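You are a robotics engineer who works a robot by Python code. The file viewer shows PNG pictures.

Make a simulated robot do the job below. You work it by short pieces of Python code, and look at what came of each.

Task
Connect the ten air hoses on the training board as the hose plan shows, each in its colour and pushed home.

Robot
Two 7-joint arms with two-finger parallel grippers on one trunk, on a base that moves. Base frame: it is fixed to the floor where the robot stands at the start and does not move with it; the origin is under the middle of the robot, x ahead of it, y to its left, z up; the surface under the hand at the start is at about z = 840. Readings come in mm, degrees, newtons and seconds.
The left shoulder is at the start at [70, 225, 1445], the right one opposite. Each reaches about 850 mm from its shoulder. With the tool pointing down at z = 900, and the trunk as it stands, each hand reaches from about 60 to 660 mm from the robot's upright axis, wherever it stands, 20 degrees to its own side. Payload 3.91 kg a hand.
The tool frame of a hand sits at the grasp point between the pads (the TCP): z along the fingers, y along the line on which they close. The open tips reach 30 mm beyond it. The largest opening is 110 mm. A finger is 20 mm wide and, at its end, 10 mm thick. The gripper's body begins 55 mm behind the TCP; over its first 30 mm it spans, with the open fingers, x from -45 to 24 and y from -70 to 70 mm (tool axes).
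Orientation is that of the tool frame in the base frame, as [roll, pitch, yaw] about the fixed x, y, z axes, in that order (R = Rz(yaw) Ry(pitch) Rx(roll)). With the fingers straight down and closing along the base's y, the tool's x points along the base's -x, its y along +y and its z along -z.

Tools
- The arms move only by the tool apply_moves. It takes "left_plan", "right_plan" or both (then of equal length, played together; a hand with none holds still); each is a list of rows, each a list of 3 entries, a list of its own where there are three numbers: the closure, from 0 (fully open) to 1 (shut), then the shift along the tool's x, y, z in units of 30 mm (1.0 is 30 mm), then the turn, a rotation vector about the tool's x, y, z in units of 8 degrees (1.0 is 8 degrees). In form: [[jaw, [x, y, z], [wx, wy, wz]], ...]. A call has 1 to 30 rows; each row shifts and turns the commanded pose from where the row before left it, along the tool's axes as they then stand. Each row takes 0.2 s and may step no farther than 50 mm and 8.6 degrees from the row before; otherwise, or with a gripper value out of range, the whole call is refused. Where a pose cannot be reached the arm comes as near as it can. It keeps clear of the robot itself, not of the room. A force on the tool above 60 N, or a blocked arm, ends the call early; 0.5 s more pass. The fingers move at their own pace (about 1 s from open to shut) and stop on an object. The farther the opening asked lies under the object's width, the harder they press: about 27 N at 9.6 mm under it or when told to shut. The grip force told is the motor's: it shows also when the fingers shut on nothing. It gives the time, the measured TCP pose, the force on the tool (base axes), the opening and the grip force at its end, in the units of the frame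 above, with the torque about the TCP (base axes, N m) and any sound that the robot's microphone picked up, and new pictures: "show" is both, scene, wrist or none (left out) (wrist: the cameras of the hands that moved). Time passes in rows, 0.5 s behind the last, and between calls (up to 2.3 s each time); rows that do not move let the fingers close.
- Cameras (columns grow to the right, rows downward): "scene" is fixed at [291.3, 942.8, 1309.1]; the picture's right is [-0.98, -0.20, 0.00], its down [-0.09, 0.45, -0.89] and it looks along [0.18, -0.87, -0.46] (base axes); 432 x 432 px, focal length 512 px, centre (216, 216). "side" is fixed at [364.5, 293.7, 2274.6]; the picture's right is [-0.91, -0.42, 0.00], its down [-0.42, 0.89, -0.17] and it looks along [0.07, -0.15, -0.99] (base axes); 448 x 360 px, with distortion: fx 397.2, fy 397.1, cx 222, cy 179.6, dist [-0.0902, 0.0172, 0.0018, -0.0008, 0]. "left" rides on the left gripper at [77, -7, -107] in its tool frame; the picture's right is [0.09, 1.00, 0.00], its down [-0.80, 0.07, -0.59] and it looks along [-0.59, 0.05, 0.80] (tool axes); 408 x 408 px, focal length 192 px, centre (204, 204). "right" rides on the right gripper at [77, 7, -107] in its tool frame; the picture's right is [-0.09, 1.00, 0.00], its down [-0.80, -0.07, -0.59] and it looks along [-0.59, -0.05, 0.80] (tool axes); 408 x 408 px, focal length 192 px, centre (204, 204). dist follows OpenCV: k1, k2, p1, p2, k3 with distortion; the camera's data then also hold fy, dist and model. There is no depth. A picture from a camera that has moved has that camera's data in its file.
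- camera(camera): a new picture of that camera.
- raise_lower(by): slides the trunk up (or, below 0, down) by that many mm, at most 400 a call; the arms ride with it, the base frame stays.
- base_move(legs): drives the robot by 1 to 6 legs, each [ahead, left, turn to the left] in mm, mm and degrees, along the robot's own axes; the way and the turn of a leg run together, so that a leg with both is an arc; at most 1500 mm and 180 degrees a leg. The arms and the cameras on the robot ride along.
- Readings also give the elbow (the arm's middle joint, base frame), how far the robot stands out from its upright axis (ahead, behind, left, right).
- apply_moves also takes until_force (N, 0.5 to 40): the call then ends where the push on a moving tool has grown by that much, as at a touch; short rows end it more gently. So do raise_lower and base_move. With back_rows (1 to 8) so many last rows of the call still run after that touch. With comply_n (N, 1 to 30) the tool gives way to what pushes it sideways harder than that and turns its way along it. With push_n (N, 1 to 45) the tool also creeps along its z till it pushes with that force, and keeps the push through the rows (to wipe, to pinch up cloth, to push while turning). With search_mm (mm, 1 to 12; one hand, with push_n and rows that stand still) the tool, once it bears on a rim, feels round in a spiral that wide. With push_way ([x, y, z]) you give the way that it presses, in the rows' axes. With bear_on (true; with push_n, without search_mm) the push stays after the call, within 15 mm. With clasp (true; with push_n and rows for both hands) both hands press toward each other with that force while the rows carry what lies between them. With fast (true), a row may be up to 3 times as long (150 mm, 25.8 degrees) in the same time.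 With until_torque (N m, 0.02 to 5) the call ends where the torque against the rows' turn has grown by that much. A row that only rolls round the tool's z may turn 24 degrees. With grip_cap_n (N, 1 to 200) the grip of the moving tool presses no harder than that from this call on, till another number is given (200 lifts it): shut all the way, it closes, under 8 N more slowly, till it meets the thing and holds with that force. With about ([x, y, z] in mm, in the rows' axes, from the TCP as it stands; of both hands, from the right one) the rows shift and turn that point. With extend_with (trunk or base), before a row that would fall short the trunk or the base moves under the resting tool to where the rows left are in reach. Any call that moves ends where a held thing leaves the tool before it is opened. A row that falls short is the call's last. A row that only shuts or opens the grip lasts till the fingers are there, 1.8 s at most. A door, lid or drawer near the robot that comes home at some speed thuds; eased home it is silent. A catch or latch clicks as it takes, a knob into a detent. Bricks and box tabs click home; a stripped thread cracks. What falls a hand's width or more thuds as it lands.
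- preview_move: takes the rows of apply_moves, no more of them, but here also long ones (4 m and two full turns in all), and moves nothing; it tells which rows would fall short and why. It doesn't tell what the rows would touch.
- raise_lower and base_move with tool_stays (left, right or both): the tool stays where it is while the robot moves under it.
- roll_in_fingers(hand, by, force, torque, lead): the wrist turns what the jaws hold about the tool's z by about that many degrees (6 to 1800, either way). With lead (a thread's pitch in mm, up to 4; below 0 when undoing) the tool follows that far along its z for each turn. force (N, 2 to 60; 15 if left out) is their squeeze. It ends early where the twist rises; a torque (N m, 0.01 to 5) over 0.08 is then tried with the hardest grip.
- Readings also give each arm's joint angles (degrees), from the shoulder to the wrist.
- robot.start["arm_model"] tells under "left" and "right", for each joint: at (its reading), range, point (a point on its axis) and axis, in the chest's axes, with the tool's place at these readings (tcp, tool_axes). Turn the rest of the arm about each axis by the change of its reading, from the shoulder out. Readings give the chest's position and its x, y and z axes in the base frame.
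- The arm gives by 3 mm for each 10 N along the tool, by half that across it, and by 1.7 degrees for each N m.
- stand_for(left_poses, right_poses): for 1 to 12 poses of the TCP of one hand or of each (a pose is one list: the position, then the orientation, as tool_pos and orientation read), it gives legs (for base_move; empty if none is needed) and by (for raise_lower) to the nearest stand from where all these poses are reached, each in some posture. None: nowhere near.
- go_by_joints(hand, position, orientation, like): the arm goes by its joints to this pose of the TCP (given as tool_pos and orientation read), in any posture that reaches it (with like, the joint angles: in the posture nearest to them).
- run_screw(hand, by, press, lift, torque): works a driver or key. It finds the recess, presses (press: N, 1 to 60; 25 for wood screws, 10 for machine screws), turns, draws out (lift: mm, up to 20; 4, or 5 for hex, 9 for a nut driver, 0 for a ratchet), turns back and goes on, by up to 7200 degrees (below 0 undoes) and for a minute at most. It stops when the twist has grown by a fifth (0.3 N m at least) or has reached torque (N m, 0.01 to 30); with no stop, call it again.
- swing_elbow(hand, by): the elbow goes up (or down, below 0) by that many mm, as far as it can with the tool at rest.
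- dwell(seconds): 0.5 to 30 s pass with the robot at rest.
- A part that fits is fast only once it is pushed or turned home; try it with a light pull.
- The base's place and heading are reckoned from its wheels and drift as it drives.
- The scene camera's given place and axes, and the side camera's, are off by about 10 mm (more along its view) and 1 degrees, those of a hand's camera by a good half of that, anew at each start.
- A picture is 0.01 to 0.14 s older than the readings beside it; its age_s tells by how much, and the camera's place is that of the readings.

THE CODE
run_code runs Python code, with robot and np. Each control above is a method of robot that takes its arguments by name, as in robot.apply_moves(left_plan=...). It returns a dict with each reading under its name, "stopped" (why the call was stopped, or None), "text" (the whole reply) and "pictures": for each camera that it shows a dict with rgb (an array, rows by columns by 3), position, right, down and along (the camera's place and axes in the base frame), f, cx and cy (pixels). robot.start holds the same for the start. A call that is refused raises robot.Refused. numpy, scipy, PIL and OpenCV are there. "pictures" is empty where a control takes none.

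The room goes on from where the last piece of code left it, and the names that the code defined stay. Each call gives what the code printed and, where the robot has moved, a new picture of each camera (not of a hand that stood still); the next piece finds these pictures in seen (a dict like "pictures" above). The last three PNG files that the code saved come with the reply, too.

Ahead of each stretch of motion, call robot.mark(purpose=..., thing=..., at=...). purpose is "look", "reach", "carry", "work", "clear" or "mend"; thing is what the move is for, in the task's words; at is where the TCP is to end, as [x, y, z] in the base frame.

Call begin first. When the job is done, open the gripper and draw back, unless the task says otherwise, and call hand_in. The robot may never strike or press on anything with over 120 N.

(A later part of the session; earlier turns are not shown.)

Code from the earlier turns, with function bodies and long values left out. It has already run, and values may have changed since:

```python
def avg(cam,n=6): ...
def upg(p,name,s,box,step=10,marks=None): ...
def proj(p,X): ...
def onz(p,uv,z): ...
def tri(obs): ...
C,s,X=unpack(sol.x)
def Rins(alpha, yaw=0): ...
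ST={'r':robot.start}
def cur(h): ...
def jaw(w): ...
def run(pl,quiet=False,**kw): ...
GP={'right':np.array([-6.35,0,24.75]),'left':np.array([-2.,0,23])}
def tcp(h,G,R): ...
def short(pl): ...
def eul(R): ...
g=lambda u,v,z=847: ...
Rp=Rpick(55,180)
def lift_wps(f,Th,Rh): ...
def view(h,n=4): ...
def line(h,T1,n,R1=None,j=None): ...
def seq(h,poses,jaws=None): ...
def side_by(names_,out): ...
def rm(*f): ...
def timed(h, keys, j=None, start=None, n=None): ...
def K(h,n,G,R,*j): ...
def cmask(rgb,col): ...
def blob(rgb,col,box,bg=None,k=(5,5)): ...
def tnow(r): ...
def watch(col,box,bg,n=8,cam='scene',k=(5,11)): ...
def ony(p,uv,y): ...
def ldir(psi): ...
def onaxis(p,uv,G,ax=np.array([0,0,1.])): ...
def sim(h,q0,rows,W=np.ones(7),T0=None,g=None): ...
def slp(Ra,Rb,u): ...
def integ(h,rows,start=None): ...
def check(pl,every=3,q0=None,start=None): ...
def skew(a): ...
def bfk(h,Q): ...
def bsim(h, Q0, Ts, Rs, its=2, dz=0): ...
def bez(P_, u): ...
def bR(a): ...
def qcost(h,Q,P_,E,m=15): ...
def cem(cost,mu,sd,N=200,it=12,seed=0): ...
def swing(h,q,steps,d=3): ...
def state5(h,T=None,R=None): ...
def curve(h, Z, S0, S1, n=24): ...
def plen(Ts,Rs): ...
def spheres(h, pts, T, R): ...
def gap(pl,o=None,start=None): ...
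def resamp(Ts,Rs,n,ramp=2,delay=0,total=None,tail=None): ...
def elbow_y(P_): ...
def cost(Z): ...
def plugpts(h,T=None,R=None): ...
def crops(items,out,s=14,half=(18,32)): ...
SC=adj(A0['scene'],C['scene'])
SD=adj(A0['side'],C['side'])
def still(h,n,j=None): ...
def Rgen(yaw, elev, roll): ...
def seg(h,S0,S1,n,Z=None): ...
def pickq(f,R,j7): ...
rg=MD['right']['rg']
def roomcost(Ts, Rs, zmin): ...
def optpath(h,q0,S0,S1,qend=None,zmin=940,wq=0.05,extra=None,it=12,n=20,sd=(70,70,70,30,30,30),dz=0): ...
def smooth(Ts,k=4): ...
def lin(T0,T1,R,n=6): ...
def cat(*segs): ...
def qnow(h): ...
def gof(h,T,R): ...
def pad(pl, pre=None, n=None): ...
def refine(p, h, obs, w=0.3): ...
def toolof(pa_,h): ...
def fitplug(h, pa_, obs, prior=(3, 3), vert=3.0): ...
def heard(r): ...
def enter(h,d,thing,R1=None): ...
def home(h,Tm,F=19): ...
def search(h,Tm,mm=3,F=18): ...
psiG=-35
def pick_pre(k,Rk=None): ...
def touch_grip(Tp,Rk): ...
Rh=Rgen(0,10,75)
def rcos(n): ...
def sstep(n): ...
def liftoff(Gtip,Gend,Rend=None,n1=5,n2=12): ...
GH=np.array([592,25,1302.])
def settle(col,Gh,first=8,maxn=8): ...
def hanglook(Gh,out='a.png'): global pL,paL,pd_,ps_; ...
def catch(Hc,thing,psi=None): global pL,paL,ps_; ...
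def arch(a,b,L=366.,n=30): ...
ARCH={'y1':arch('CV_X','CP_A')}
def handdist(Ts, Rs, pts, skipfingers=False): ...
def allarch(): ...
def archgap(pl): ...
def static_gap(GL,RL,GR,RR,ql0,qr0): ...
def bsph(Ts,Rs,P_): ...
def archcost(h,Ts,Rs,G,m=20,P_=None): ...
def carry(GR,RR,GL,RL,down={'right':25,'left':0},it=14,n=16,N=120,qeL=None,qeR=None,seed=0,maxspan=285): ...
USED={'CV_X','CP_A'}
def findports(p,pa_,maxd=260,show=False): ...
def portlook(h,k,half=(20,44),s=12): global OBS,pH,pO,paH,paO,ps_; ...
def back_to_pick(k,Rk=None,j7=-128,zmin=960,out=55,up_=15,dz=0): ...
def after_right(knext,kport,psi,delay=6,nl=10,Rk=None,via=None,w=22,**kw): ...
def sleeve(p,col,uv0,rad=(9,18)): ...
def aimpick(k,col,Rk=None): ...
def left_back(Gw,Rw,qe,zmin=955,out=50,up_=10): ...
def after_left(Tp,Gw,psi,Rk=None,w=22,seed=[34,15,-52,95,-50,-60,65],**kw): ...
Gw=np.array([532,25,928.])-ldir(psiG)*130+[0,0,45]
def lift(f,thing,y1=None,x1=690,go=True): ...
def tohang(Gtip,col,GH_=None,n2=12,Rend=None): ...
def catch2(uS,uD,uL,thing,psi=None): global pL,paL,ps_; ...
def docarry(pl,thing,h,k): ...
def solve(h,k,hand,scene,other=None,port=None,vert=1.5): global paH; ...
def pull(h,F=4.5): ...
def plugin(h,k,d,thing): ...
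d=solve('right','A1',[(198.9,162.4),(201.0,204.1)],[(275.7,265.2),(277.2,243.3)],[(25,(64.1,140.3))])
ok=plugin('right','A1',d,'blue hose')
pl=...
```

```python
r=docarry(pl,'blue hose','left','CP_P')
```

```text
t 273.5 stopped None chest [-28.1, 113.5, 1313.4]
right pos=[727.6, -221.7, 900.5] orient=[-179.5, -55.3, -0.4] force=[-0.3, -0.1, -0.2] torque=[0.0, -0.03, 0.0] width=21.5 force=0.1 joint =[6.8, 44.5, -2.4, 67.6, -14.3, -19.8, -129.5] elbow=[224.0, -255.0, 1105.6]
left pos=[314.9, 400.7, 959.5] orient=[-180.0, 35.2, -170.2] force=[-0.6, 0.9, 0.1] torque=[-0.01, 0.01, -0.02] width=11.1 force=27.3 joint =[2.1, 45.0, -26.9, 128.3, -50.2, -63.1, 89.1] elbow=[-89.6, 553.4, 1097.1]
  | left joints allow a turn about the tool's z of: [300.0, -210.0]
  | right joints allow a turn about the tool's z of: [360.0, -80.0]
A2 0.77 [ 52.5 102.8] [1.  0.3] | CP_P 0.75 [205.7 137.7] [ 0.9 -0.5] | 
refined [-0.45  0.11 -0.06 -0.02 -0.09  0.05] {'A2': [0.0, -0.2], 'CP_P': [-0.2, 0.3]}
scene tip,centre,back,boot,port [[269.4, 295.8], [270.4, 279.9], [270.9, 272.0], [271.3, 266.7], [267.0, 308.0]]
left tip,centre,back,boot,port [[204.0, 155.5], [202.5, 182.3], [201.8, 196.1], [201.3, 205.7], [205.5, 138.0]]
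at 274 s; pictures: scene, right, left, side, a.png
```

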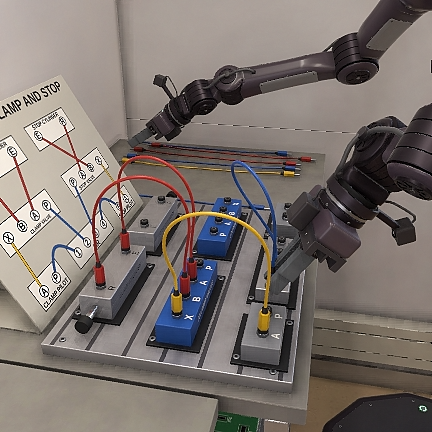

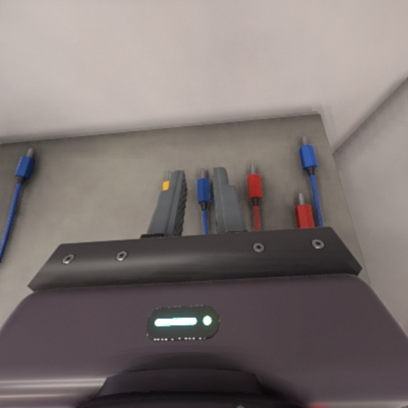

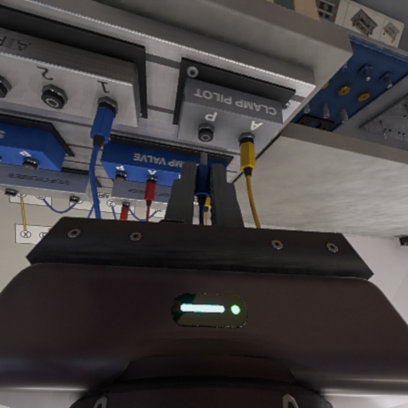

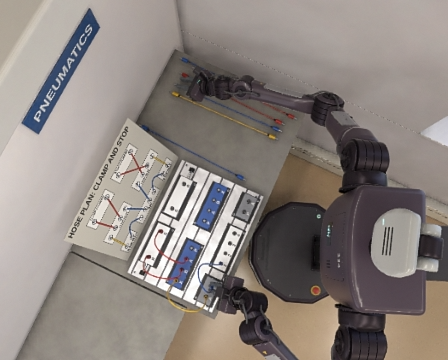

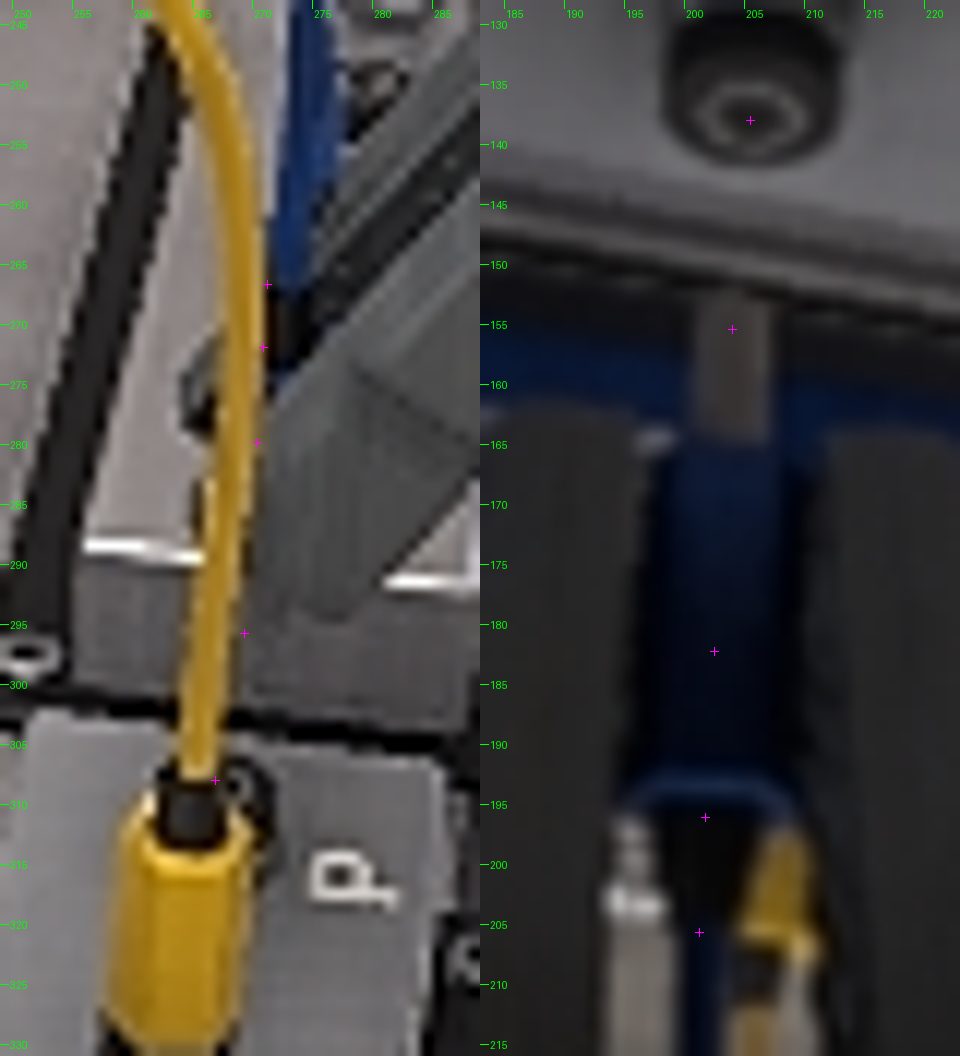

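```python
ps_=avg('scene',4)
def gam(p,g=2.0,lo=0,hi=160): return (np.clip((p['rgb'].astype(float)-lo)/(hi-lo),0,1)**(1/g)*255).astype(np.uint8)
upg(gam(ps_,1.0,20,140),'t0.png',18,(255,258,290,315),step=5);upg(gam(pH,1.5,0,110),'t1.png',13,(185,130,220,210),step=5);side_by(['t0.png','t1.png'],'a.png');rm('t0.png','t1.png')
```

```text
at 274 s; pictures: a.png
```

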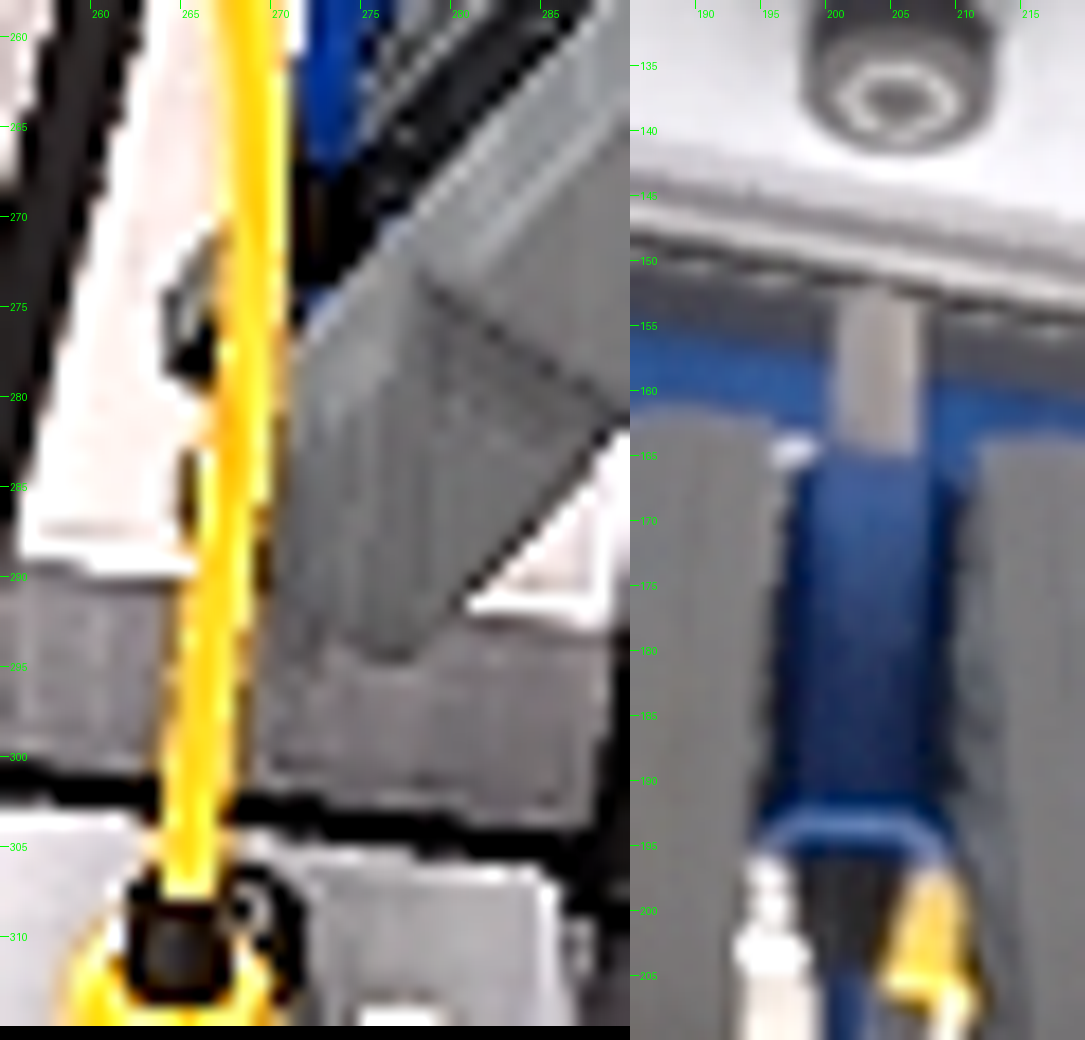

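```python
d=solve('left','CP_P',[(204.2,152.7),(201.7,196.4)],[(271.2,295.8),(272.7,272.2)],vert=2)
ok=plugin('left','CP_P',d,'blue hose')
ps_=avg('scene',2);pd_=avg('side',3)
upg(pd_,'b.png',9,(120,200,260,330));upg(ps_,'c.png',5,(70,140,330,350))
```

```text
plug in hand [-3.04 24.25  1.05 -0.06 -0.  ] res [-0.1  0.8  0.2 -1.   0.6  0.4 -0.3 -0.3]
to mouth [  4.82   1.51 -19.25] axis [-0.01 -0.   -1.  ] tool by sight - reading [-0.74 -0.29 -0.28]
enter: depth 0.7 force [-0.3, -0.4, 1.1] [] stopped in row 8 (
t 278.9 stopped stopped in row 2 (left hand): it sank and bears again, or is held from two sides; the commanded pose is now the measured one chest [-29.5, 114.4, 1313.4]
left pos=[320.2, 402.8, 928.4] orient=[-179.9, 35.9, -169.6] force=[-1.7, -1.0, 3.7] torque=[-0.02, 0.03, -0.01] width=11.1 force=26.5 joint =[3.3, 50.0, -37.2, 124.6, -28.8, -59.9, 77.6] elbow=[-92.6, 566.6, 1112.8]
  | left joints allow a turn about the tool's z of: [310.0, -180.0]
  | the left tool went since the first touch: [-1.4, 0.2, -11.0]
  | stopped in row 2 (left hand): it sank and bears again, or is held from two sides; the commanded pose is now the measured one
moved [ -0.8  -0.2 -11.1] depth 11.849645578473655
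press: depth 11.9 force [-1.9, -1.2, 1.7] [] stopped in row 4 (
NOT OK []
at 280 s; pictures: scene, left, side, a.png, b.png, c.png
```

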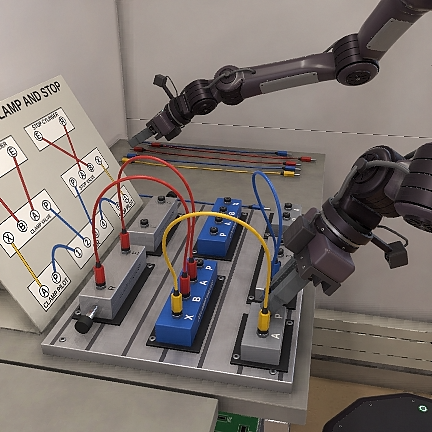

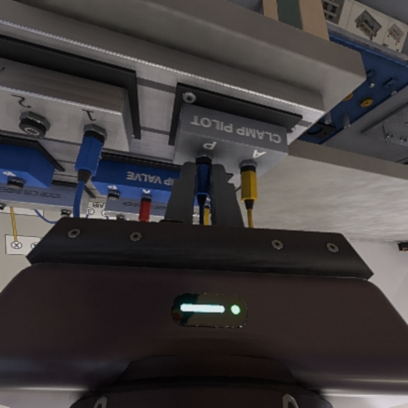

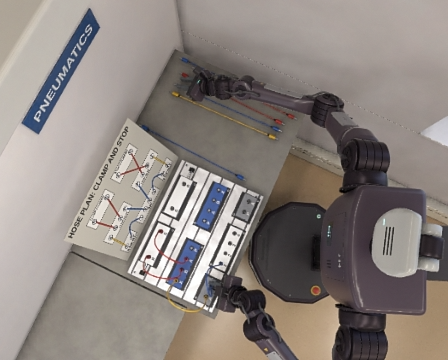

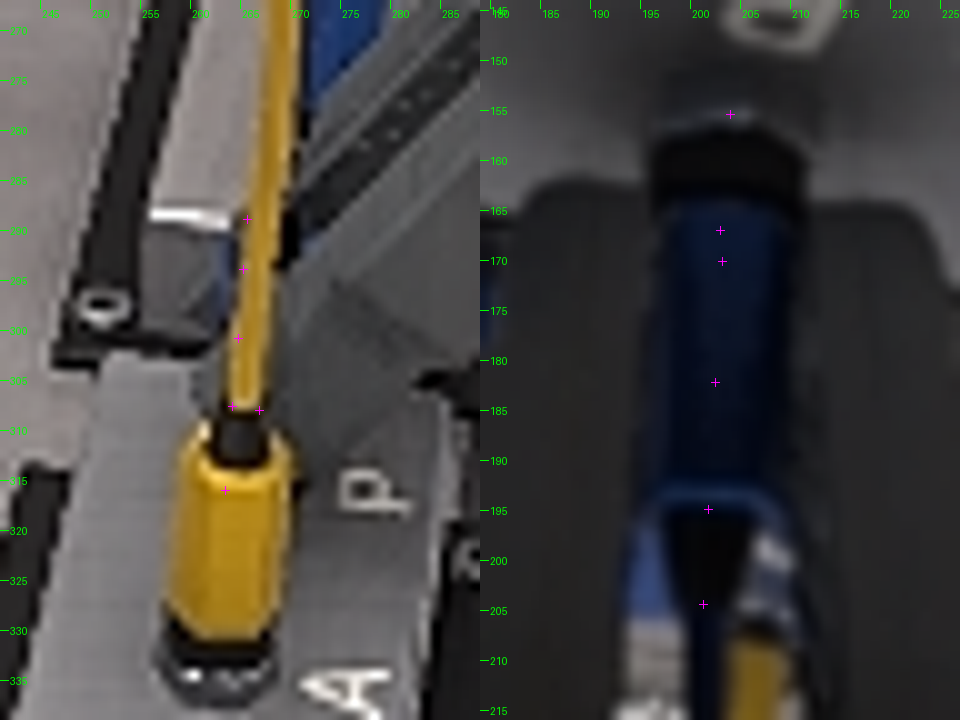

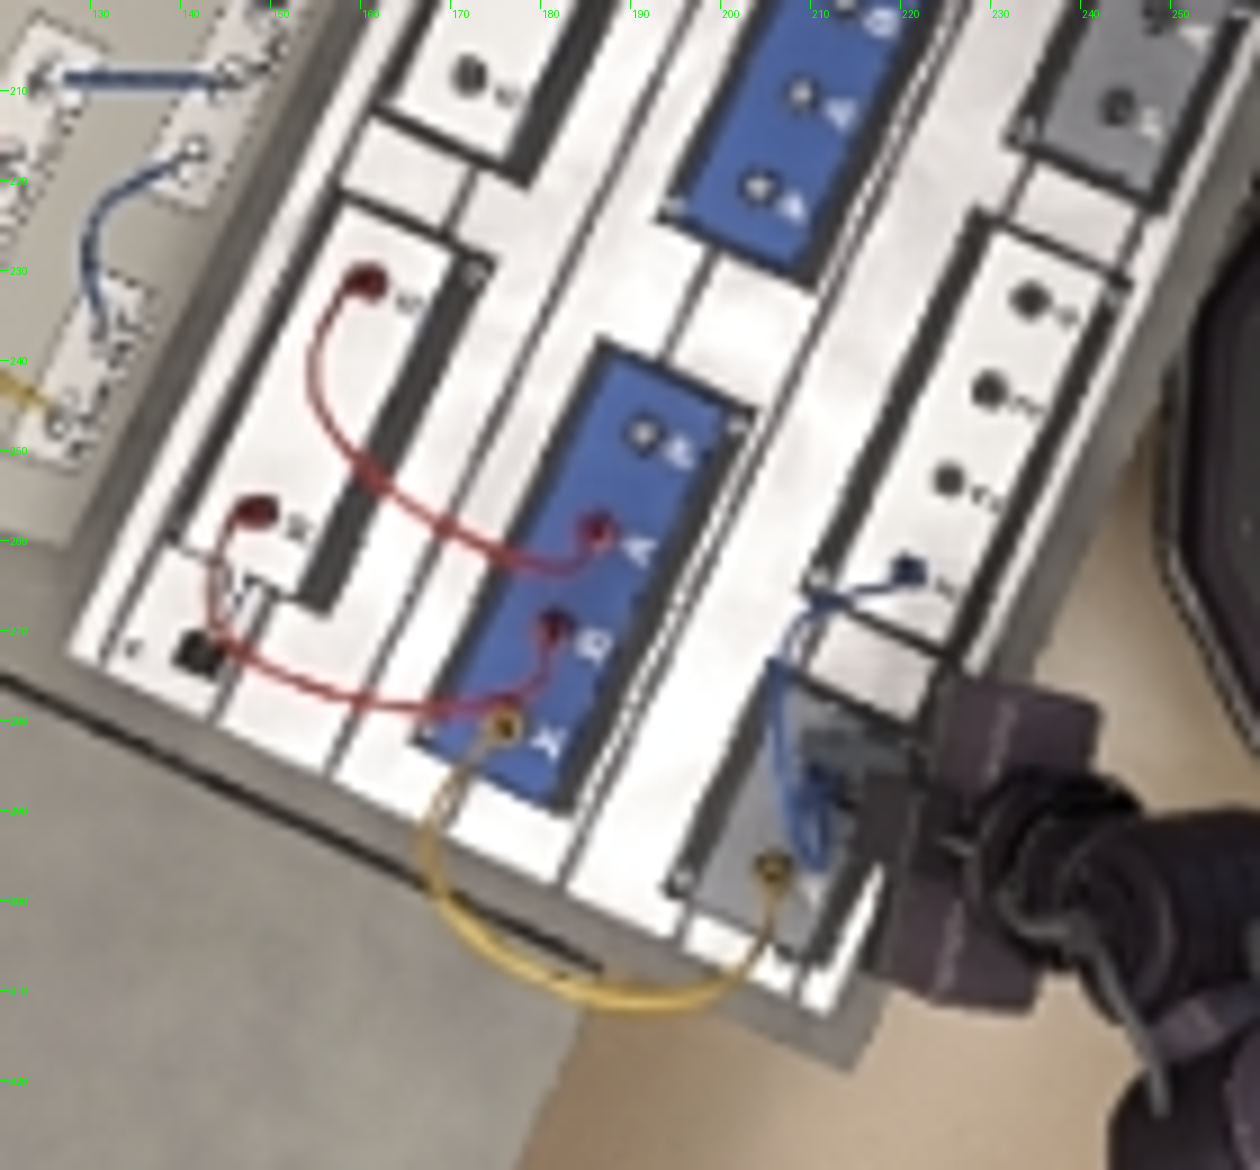

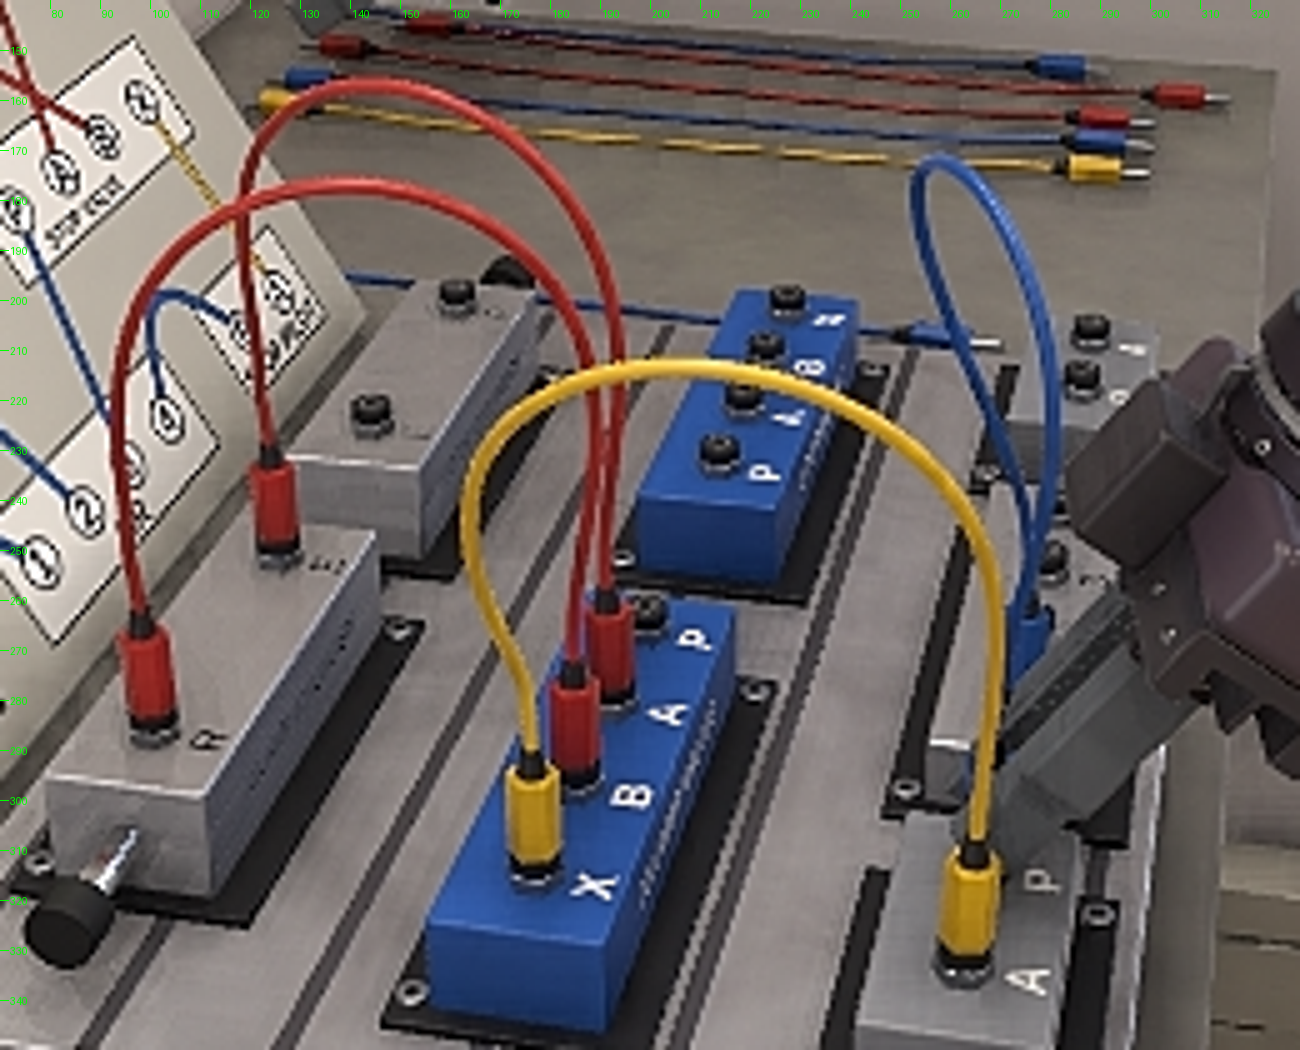

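```python
GP['left']=np.array([-5.8,0,26.8])
def regrip(h,up_=3.,back=1.,thing='blue hose'):
    T,R=cur(h);fw=R[:,2].copy();fw[2]=0;fw/=np.linalg.norm(fw);psi=np.degrees(np.arctan2(fw[1],fw[0]));R1=Rins(35,psi);T1=T+[0,0,up_]-fw*back
    robot.mark(purpose='mend',thing=thing,at=list(T1))
    return run(seq(h,[(T,R),(T1,R1),(T1,R1)],[jaw(19),jaw(19),1.0]))
r=regrip('left',3.3,1.5)
robot.mark(purpose='work',thing='blue hose',at=list(cur('left')[0]-[0,0,2]))
Tm=cur('left')[0]+[0,0,11.9]
dep,hd,r=home('left',Tm,F=20)
if hd: print(pull('left'))
ps_=avg('scene',2);p_,pa_=view('left',3);upg(gam(p_,1.5,0,110),'a.png',12,(180,145,225,215),step=5)
```

```text
t 281.4 stopped None chest [-27.4, 113.9, 1314.6]
left pos=[320.9, 402.4, 927.8] orient=[-179.7, 34.9, -170.0] force=[1.9, -0.9, 0.6] torque=[-0.05, 0.02, 0.0] width=11.1 force=27.1 joint =[2.7, 48.4, -34.6, 124.4, -34.0, -60.4, 79.5] elbow=[-93.1, 565.2, 1110.6]
  | left joints allow a turn about the tool's z of: [320.0, -190.0]
press: depth 12.4 force [0.0, 0.2, 0.6] ['heard: snap'] stopped in row 5 (
pull: rose 0.2 force [2.8, -1.1, -0.1] [] stopped in row 4 (
(np.float64(0.20000000000004547), "stopped in row 4 (left hand): the force on the tool changed by as much as was asked; the commanded pose now lies on the row's line, as far along as the tool got")
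at 284 s; pictures: scene, side, a.png
```

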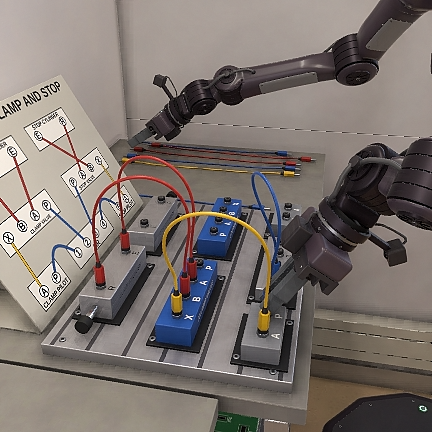

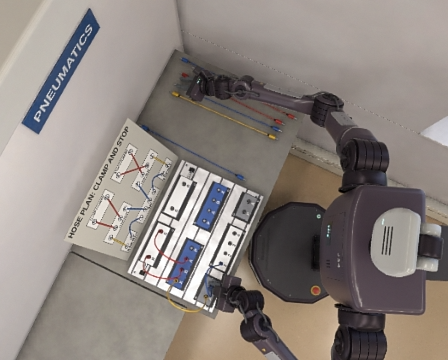

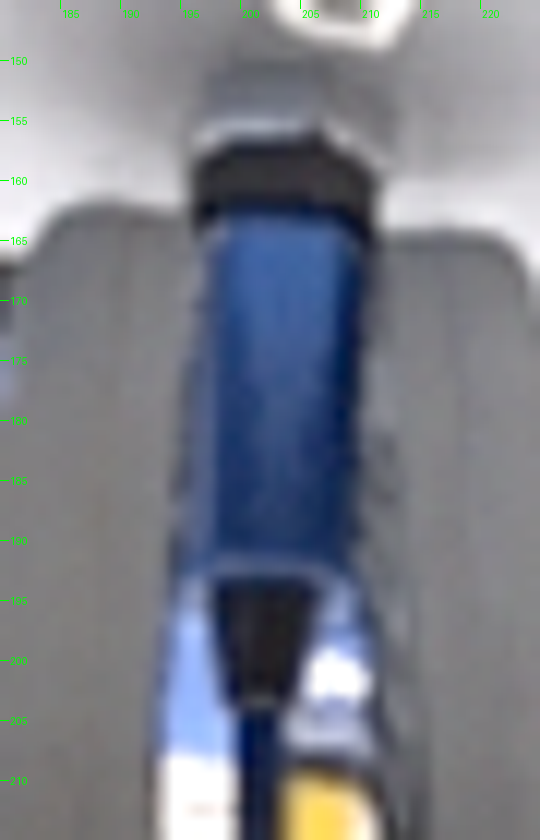

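```python
USED.add('CP_P');ARCH['b1']=arch('A1','CP_P')
a_=ARCH['b1'].copy();a_[:,0]+=np.clip(a_[:,2]-925,0,None)*0.22;ARCH['b1x']=a_
def wallgap(h,rows,o,start=None):
    return min((lambda s_:(s_[0][:,1]-s_[1]).min())(spheres(h,x[2],*p_)) for x,p_ in zip(o,integ(h,rows,start)))
Tp=aimpick('f6','b');pl,ok2=after_left(Tp,Gw,psiG,w=22)
t,R_=integ('right',pl['right_plan'])[-1];q1=sim('right',qnow('right'),pl['right_plan'])[-1][0];f=X['f6']
for roll,y1 in((75,f[1]),(50,f[1]),(35,f[1]),(20,f[1])):
    Rh_=Rgen(0,10,roll);plx=timed('right',[K('right',2,f+[-3,0,45],Rp),K('right',8,[715,f[1],1100],Rgen(0,5,roll/2)),K('right',15,[690,y1,1224],Rh_),K('right',19,[660,y1,1247],Rh_),K('right',32,GH,Rh)],start=(t,R_))
    o=sim('right',q1,plx['right_plan']);Q=np.array([x[0] for x in o]);print(roll,o[14][0].round(),o[-1][0].round(),np.minimum(Q-rg[:,0],rg[:,1]-Q).min(0).round(),elbow_y(np.array([x[2] for x in o])).min().round(),wallgap('right',plx['right_plan'],o,(t,R_)).round())
```

```text
plug seen [ 757.06 -222.28  846.  ] was [ 757.26 -221.65  846.  ] size [11.25 22.5 ]
cost 90.0 [ -44. -232.   -1.   21.   -0.   -1.  -88.  -21.   21.  -21.    2.   14.]
[[333, 406, 923], [311, 356, 961], [310, 260, 964], [316, 164, 973], [362, 131, 979], [416, 105, 974]]
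left end q [ 26.   1. -47. 100. -67. -66.  68.] min margin [64. 24. 93. 10. 17. 20. 79.] err 0.0 elbow y min 387 z min 1026 end elbow [  98.  387. 1052.]
right end q [  13.   41.   -5.   58.  -13.  -16. -134.] min margin [ 73.  64. 142.  56.  70.  95.  38.] err 0.0 elbow y min -255 z min 1098 end elbow [ 242. -237. 1098.]
hose span (of 325) [731, 741, 669, 599, 549, 494, 463]
gap 204
left to arches [-7, -1, 11, 26, 17, 29, 57, 73, 73, 65, 71, 82, 84] tip 10
(13, 'every row is in reach')
75 [  7.  43.  49.  84. -64.   7. -71.] [  9.  26.  31. 131. -57. -28. -48.] [65. 49. 91. 13. 16. 87. 39.] -363.0 -436.0
50 [  3.  49.  46.  92. -63.  -6. -79.] [  8.  28.  31. 131. -55. -27. -47.] [63. 51. 93. 13. 15. 88. 39.] -371.0 -412.0
35 [  1.  52.  44.  97. -62. -15. -83.] [  7.  28.  31. 131. -54. -27. -47.] [62. 51. 94. 13. 14. 88. 39.] -377.0 -389.0
20 [ -0.  56.  42. 102. -61. -25. -89.] [  7.  28.  31. 131. -54. -27. -47.] [62. 51. 97. 13. 12. 86. 39.] -386.0 -375.0
at 284 s; pictures: scene, side, b.png
```

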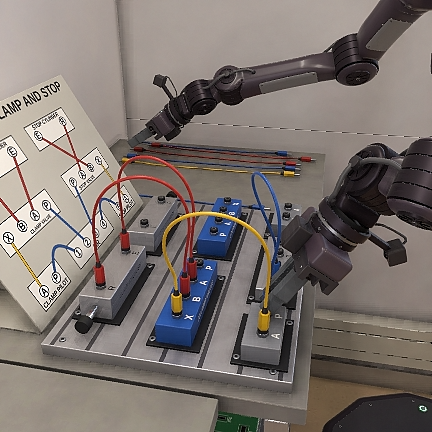

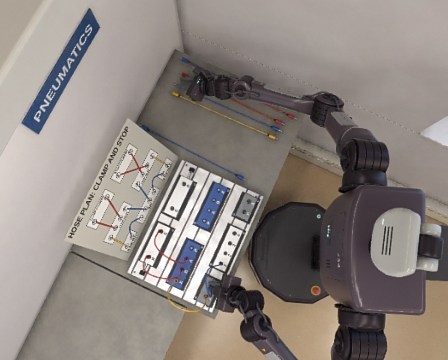

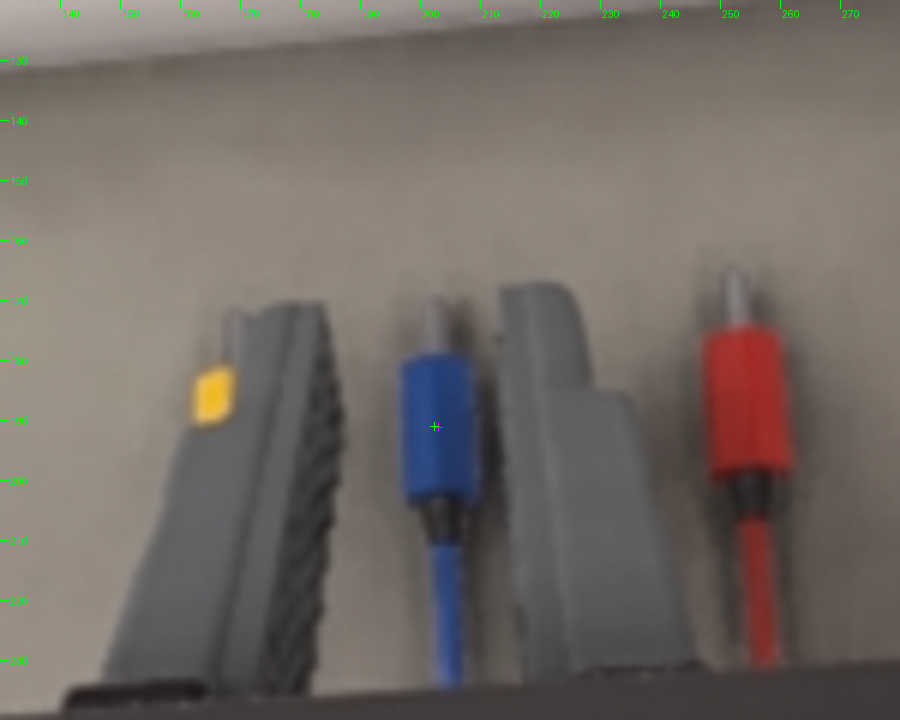

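```python
def lift(f,thing,y1=None,x1=690,roll=75,go=True,n=15):
    y1=f[1] if y1 is None else y1
    pl=timed('right',[K('right',2,f+[-3,0,45],cur('right')[1]),K('right',8,[(x1+15+f[0]-30)/2,(f[1]+y1)/2,1100],Rgen(0,5,roll/2)),K('right',n,[x1,y1,1224],Rgen(0,10,roll))])
    o=check(pl);w=min(elbow_y(np.array([x[2] for x in o['right']])).min(),wallgap('right',pl['right_plan'],o['right']));print('gap',min(gap(pl,o)),'wall',w.round());pv=short(pl);print(pv)
    if go and 'every row' in pv[1] and w>-402:
        robot.mark(purpose='carry',thing=thing,at=list(tcp('right',GH,Rh)));run(pl);return True
    return False
def clear_and_pick(pl,Tp,k,old,new,Rk=None,**kw):
    robot.mark(purpose='clear',thing=old,at=list(integ('left',pl['left_plan'])[-1][0]))
    r=run(pl)
    robot.mark(purpose='reach',thing=new,at=list(Tp))
    r=touch_grip(Tp,Rp if Rk is None else Rk)
    p,pa=view('right',3);upg(p,'a.png',8,(165,145,250,235))
    if 11.0<r['right_gripper_width']<13.8:
        if lift(X[k],new,**kw):
            ps_=avg('scene',2);upg(ps_,'b.png',4,(100,0,340,240),marks=proj(SC,[[x,X[k][1],840] for x in range(500,700,50)]))
clear_and_pick(pl,Tp,'f6','blue hose','blue hose',roll=30)
```

```text
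t 288.4 stopped None chest [-27.1, 112.1, 1314.6]
left pos=[407.6, 108.6, 993.7] orient=[180.0, 35.0, 145.0] force=[-0.1, 0.9, 0.9] torque=[-0.03, 0.0, 0.0] width=40.2 force=0.0 joint =[28.6, 2.1, -49.5, 100.0, -67.8, -64.4, 71.7] elbow=[105.2, 397.6, 1055.6]
right pos=[740.8, -223.3, 873.1] orient=[180.0, -54.9, 0.0] force=[0.3, 0.3, 0.1] torque=[0.01, -0.06, 0.02] width=21.5 force=0.0 joint =[12.4, 41.6, -5.5, 58.9, -12.7, -16.4, -133.6] elbow=[243.0, -234.9, 1097.2]
  | left joints allow a turn about the tool's z of: [320.0, -80.0]
  | right joints allow a turn about the tool's z of: [360.0, -120.0]
t 290.9 stopped None chest [-27.6, 112.4, 1314.7]
right pos=[739.5, -219.7, 865.5] orient=[-179.9, -55.3, 0.0] force=[-0.3, 0.2, 1.7] torque=[0.0, -0.03, 0.0] width=12.8 force=27.1 joint =[12.4, 41.0, -6.3, 58.1, -11.3, -15.5, -133.9] elbow=[240.1, -231.6, 1097.3]
  | right joints allow a turn about the tool's z of: [360.0, -120.0]
  | a touch in row 6; it went on from row 7
right end q [ -0.  54.  44.  99. -61. -18. -84.] min margin [ 62.  66. 103.  45.  23.  89.  40.] err 0.0 elbow y min -309 z min 1100 end elbow [ 208. -308. 1149.]
gap 242 wall -383.0
(15, 'every row is in reach')
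t 294.3 stopped None chest [-27.4, 111.6, 1314.8]
right pos=[671.4, -233.6, 1241.2] orient=[-125.8, -52.9, -42.6] force=[0.0, 0.6, -1.1] torque=[-0.01, 0.02, 0.02] width=12.8 force=26.9 joint =[0.9, 54.1, 43.4, 98.6, -61.9, -18.4, -84.3] elbow=[212.4, -305.9, 1149.6]
  | right joints allow a turn about the tool's z of: [270.0, -100.0]
at 295 s; pictures: scene, right, left, side, a.png, b.png
```

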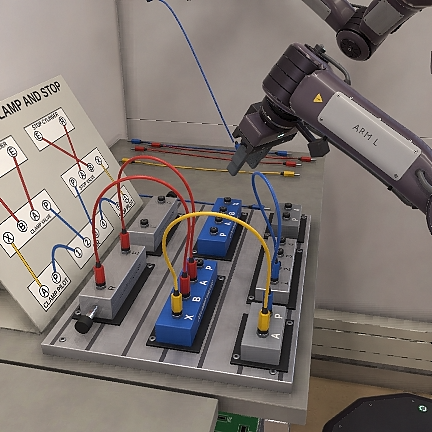

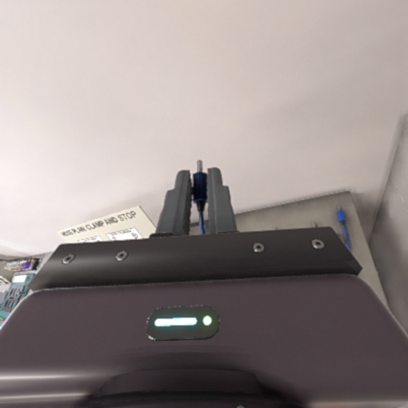

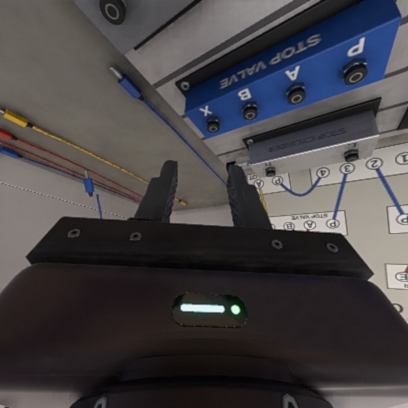

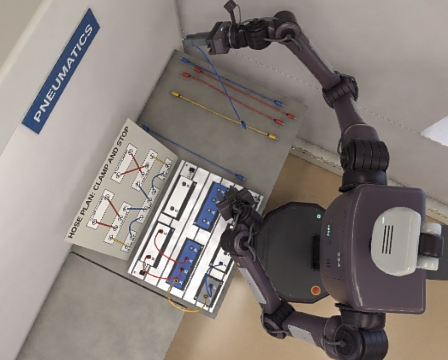

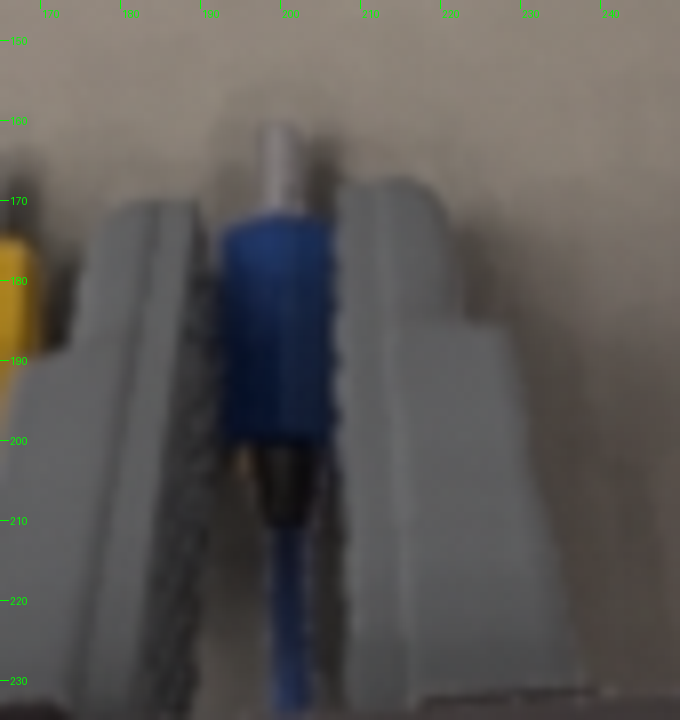

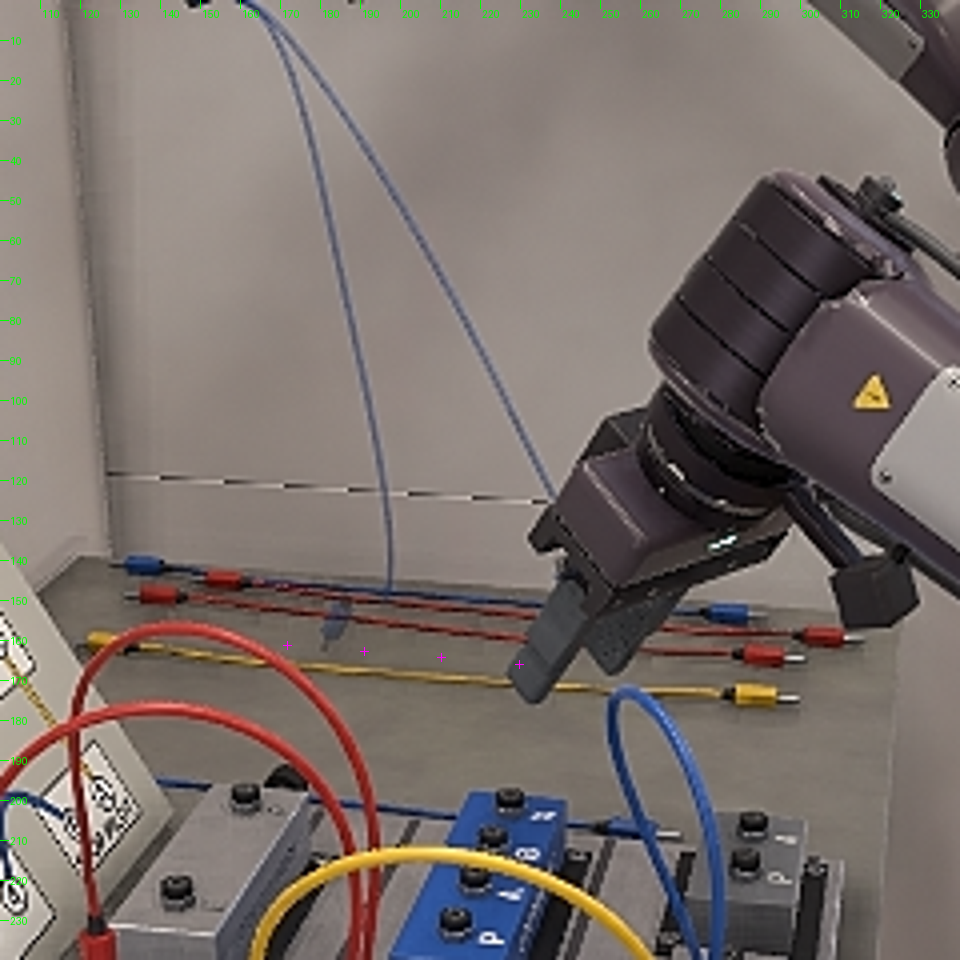

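```python
r=robot.dwell(seconds=6);ST['r']=r
fr=[robot.camera(camera='scene')['pictures']['scene'] for i in range(3)]
for i,x in enumerate(fr): upg(x,f't{i}.png',3,(110,0,280,200))
side_by(['t0.png','t1.png','t2.png'],'a.png');rm('t0.png','t1.png','t2.png')
pd_=avg('side',2);upg(pd_,'b.png',7,(150,30,310,160))
```

```text
at 306 s; pictures: scene, side, a.png, b.png
```

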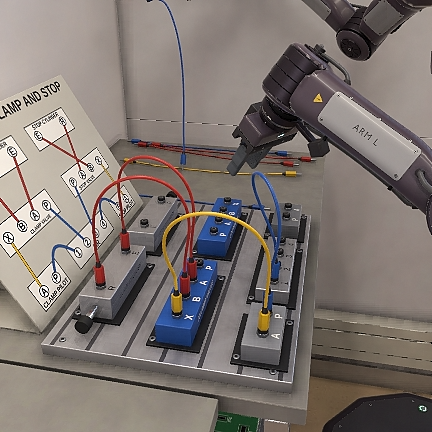

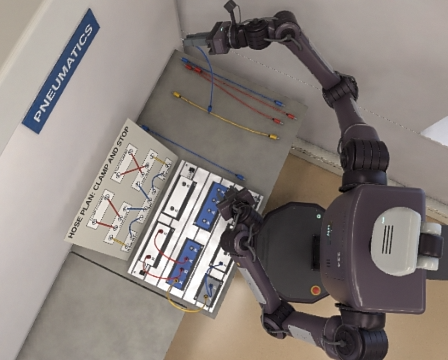

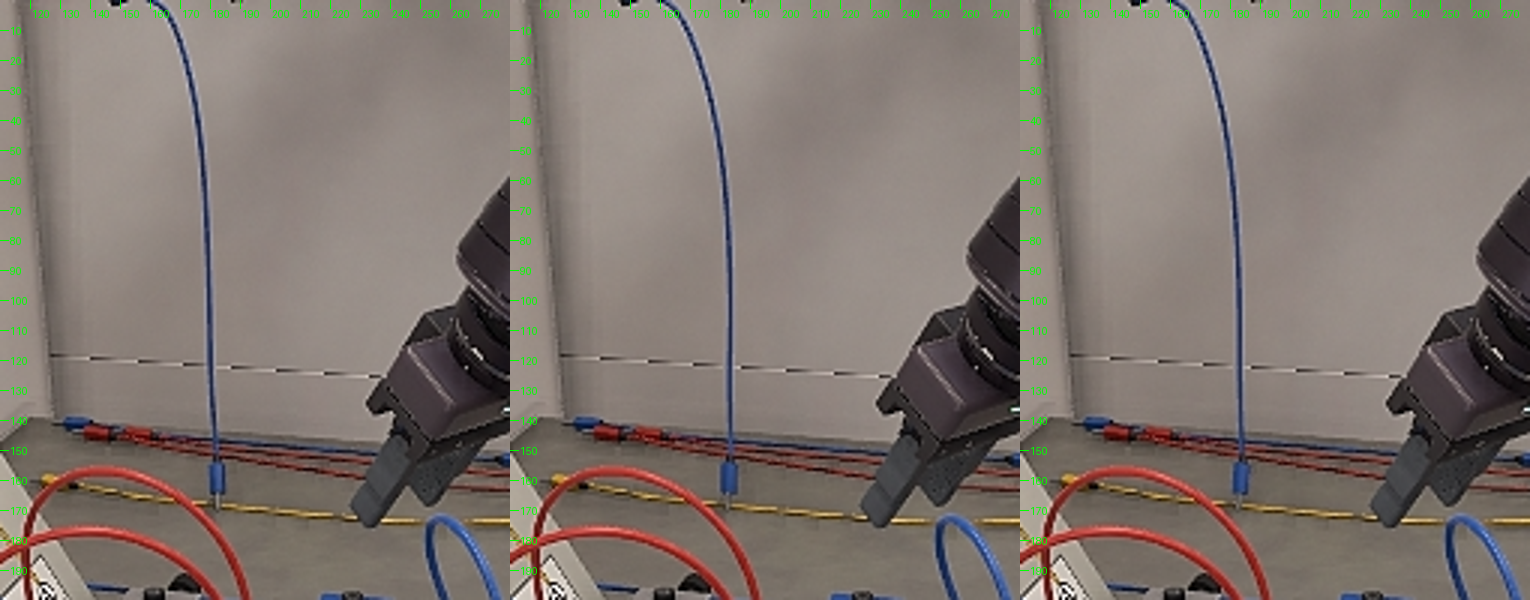

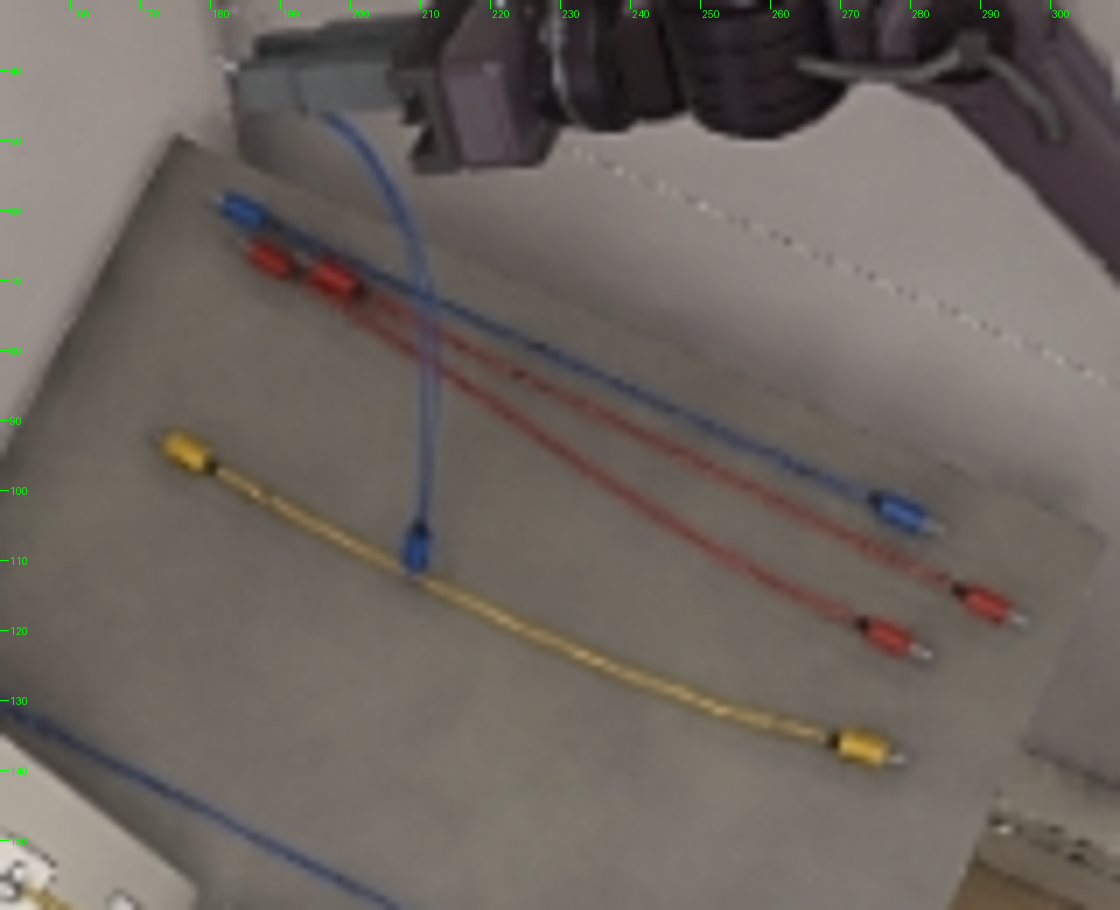

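```python
Gtip=tri([(SC,(182.8,169)),(SD,(209.3,112.3))]);print(Gtip,onz(SC,(182.8,169),841))
pl=liftoff(Gtip,GH,Rh,n2=13);o=check(pl);print(wallgap('right',pl['right_plan'],o['right']))
if wallgap('right',pl['right_plan'],o['right'])>-402: tohang(Gtip,'b',n2=13)
```

```text
[ 608.18 -175.19  841.3 ] [ 609.04 -175.89  841.  ]
right end q [  6.  30.  30. 132. -52. -26. -46.] min margin [ 67.  53. 104.  12.  17.  89.  88.] err 0.0 elbow y min -310 z min 1063 end elbow [ 206. -212. 1063.]
-375.60631703703496
right end q [  6.  30.  30. 132. -52. -26. -46.] min margin [ 67.  53. 104.  12.  17.  89.  88.] err 0.0 elbow y min -310 z min 1063 end elbow [ 206. -212. 1063.]
gap 218 wall -384.0
(18, 'every row is in reach')
t 310.1 stopped None chest [-27.5, 114.4, 1315.7]
right pos=[574.0, 4.4, 1304.6] orient=[-89.9, -17.8, -56.1] force=[0.2, 0.3, -0.2] torque=[-0.01, 0.02, -0.02] width=12.7 force=27.2 joint =[6.0, 29.3, 30.9, 131.5, -53.0, -25.6, -46.1] elbow=[204.0, -207.3, 1061.4]
  | right joints allow a turn about the tool's z of: [230.0, -140.0]
t 318.2 motion 2.2
scene [192.1 168.9]
side [204.4 162.1]
left [201.5 191. ]
at 318 s; pictures: scene, right, side, a.png
```

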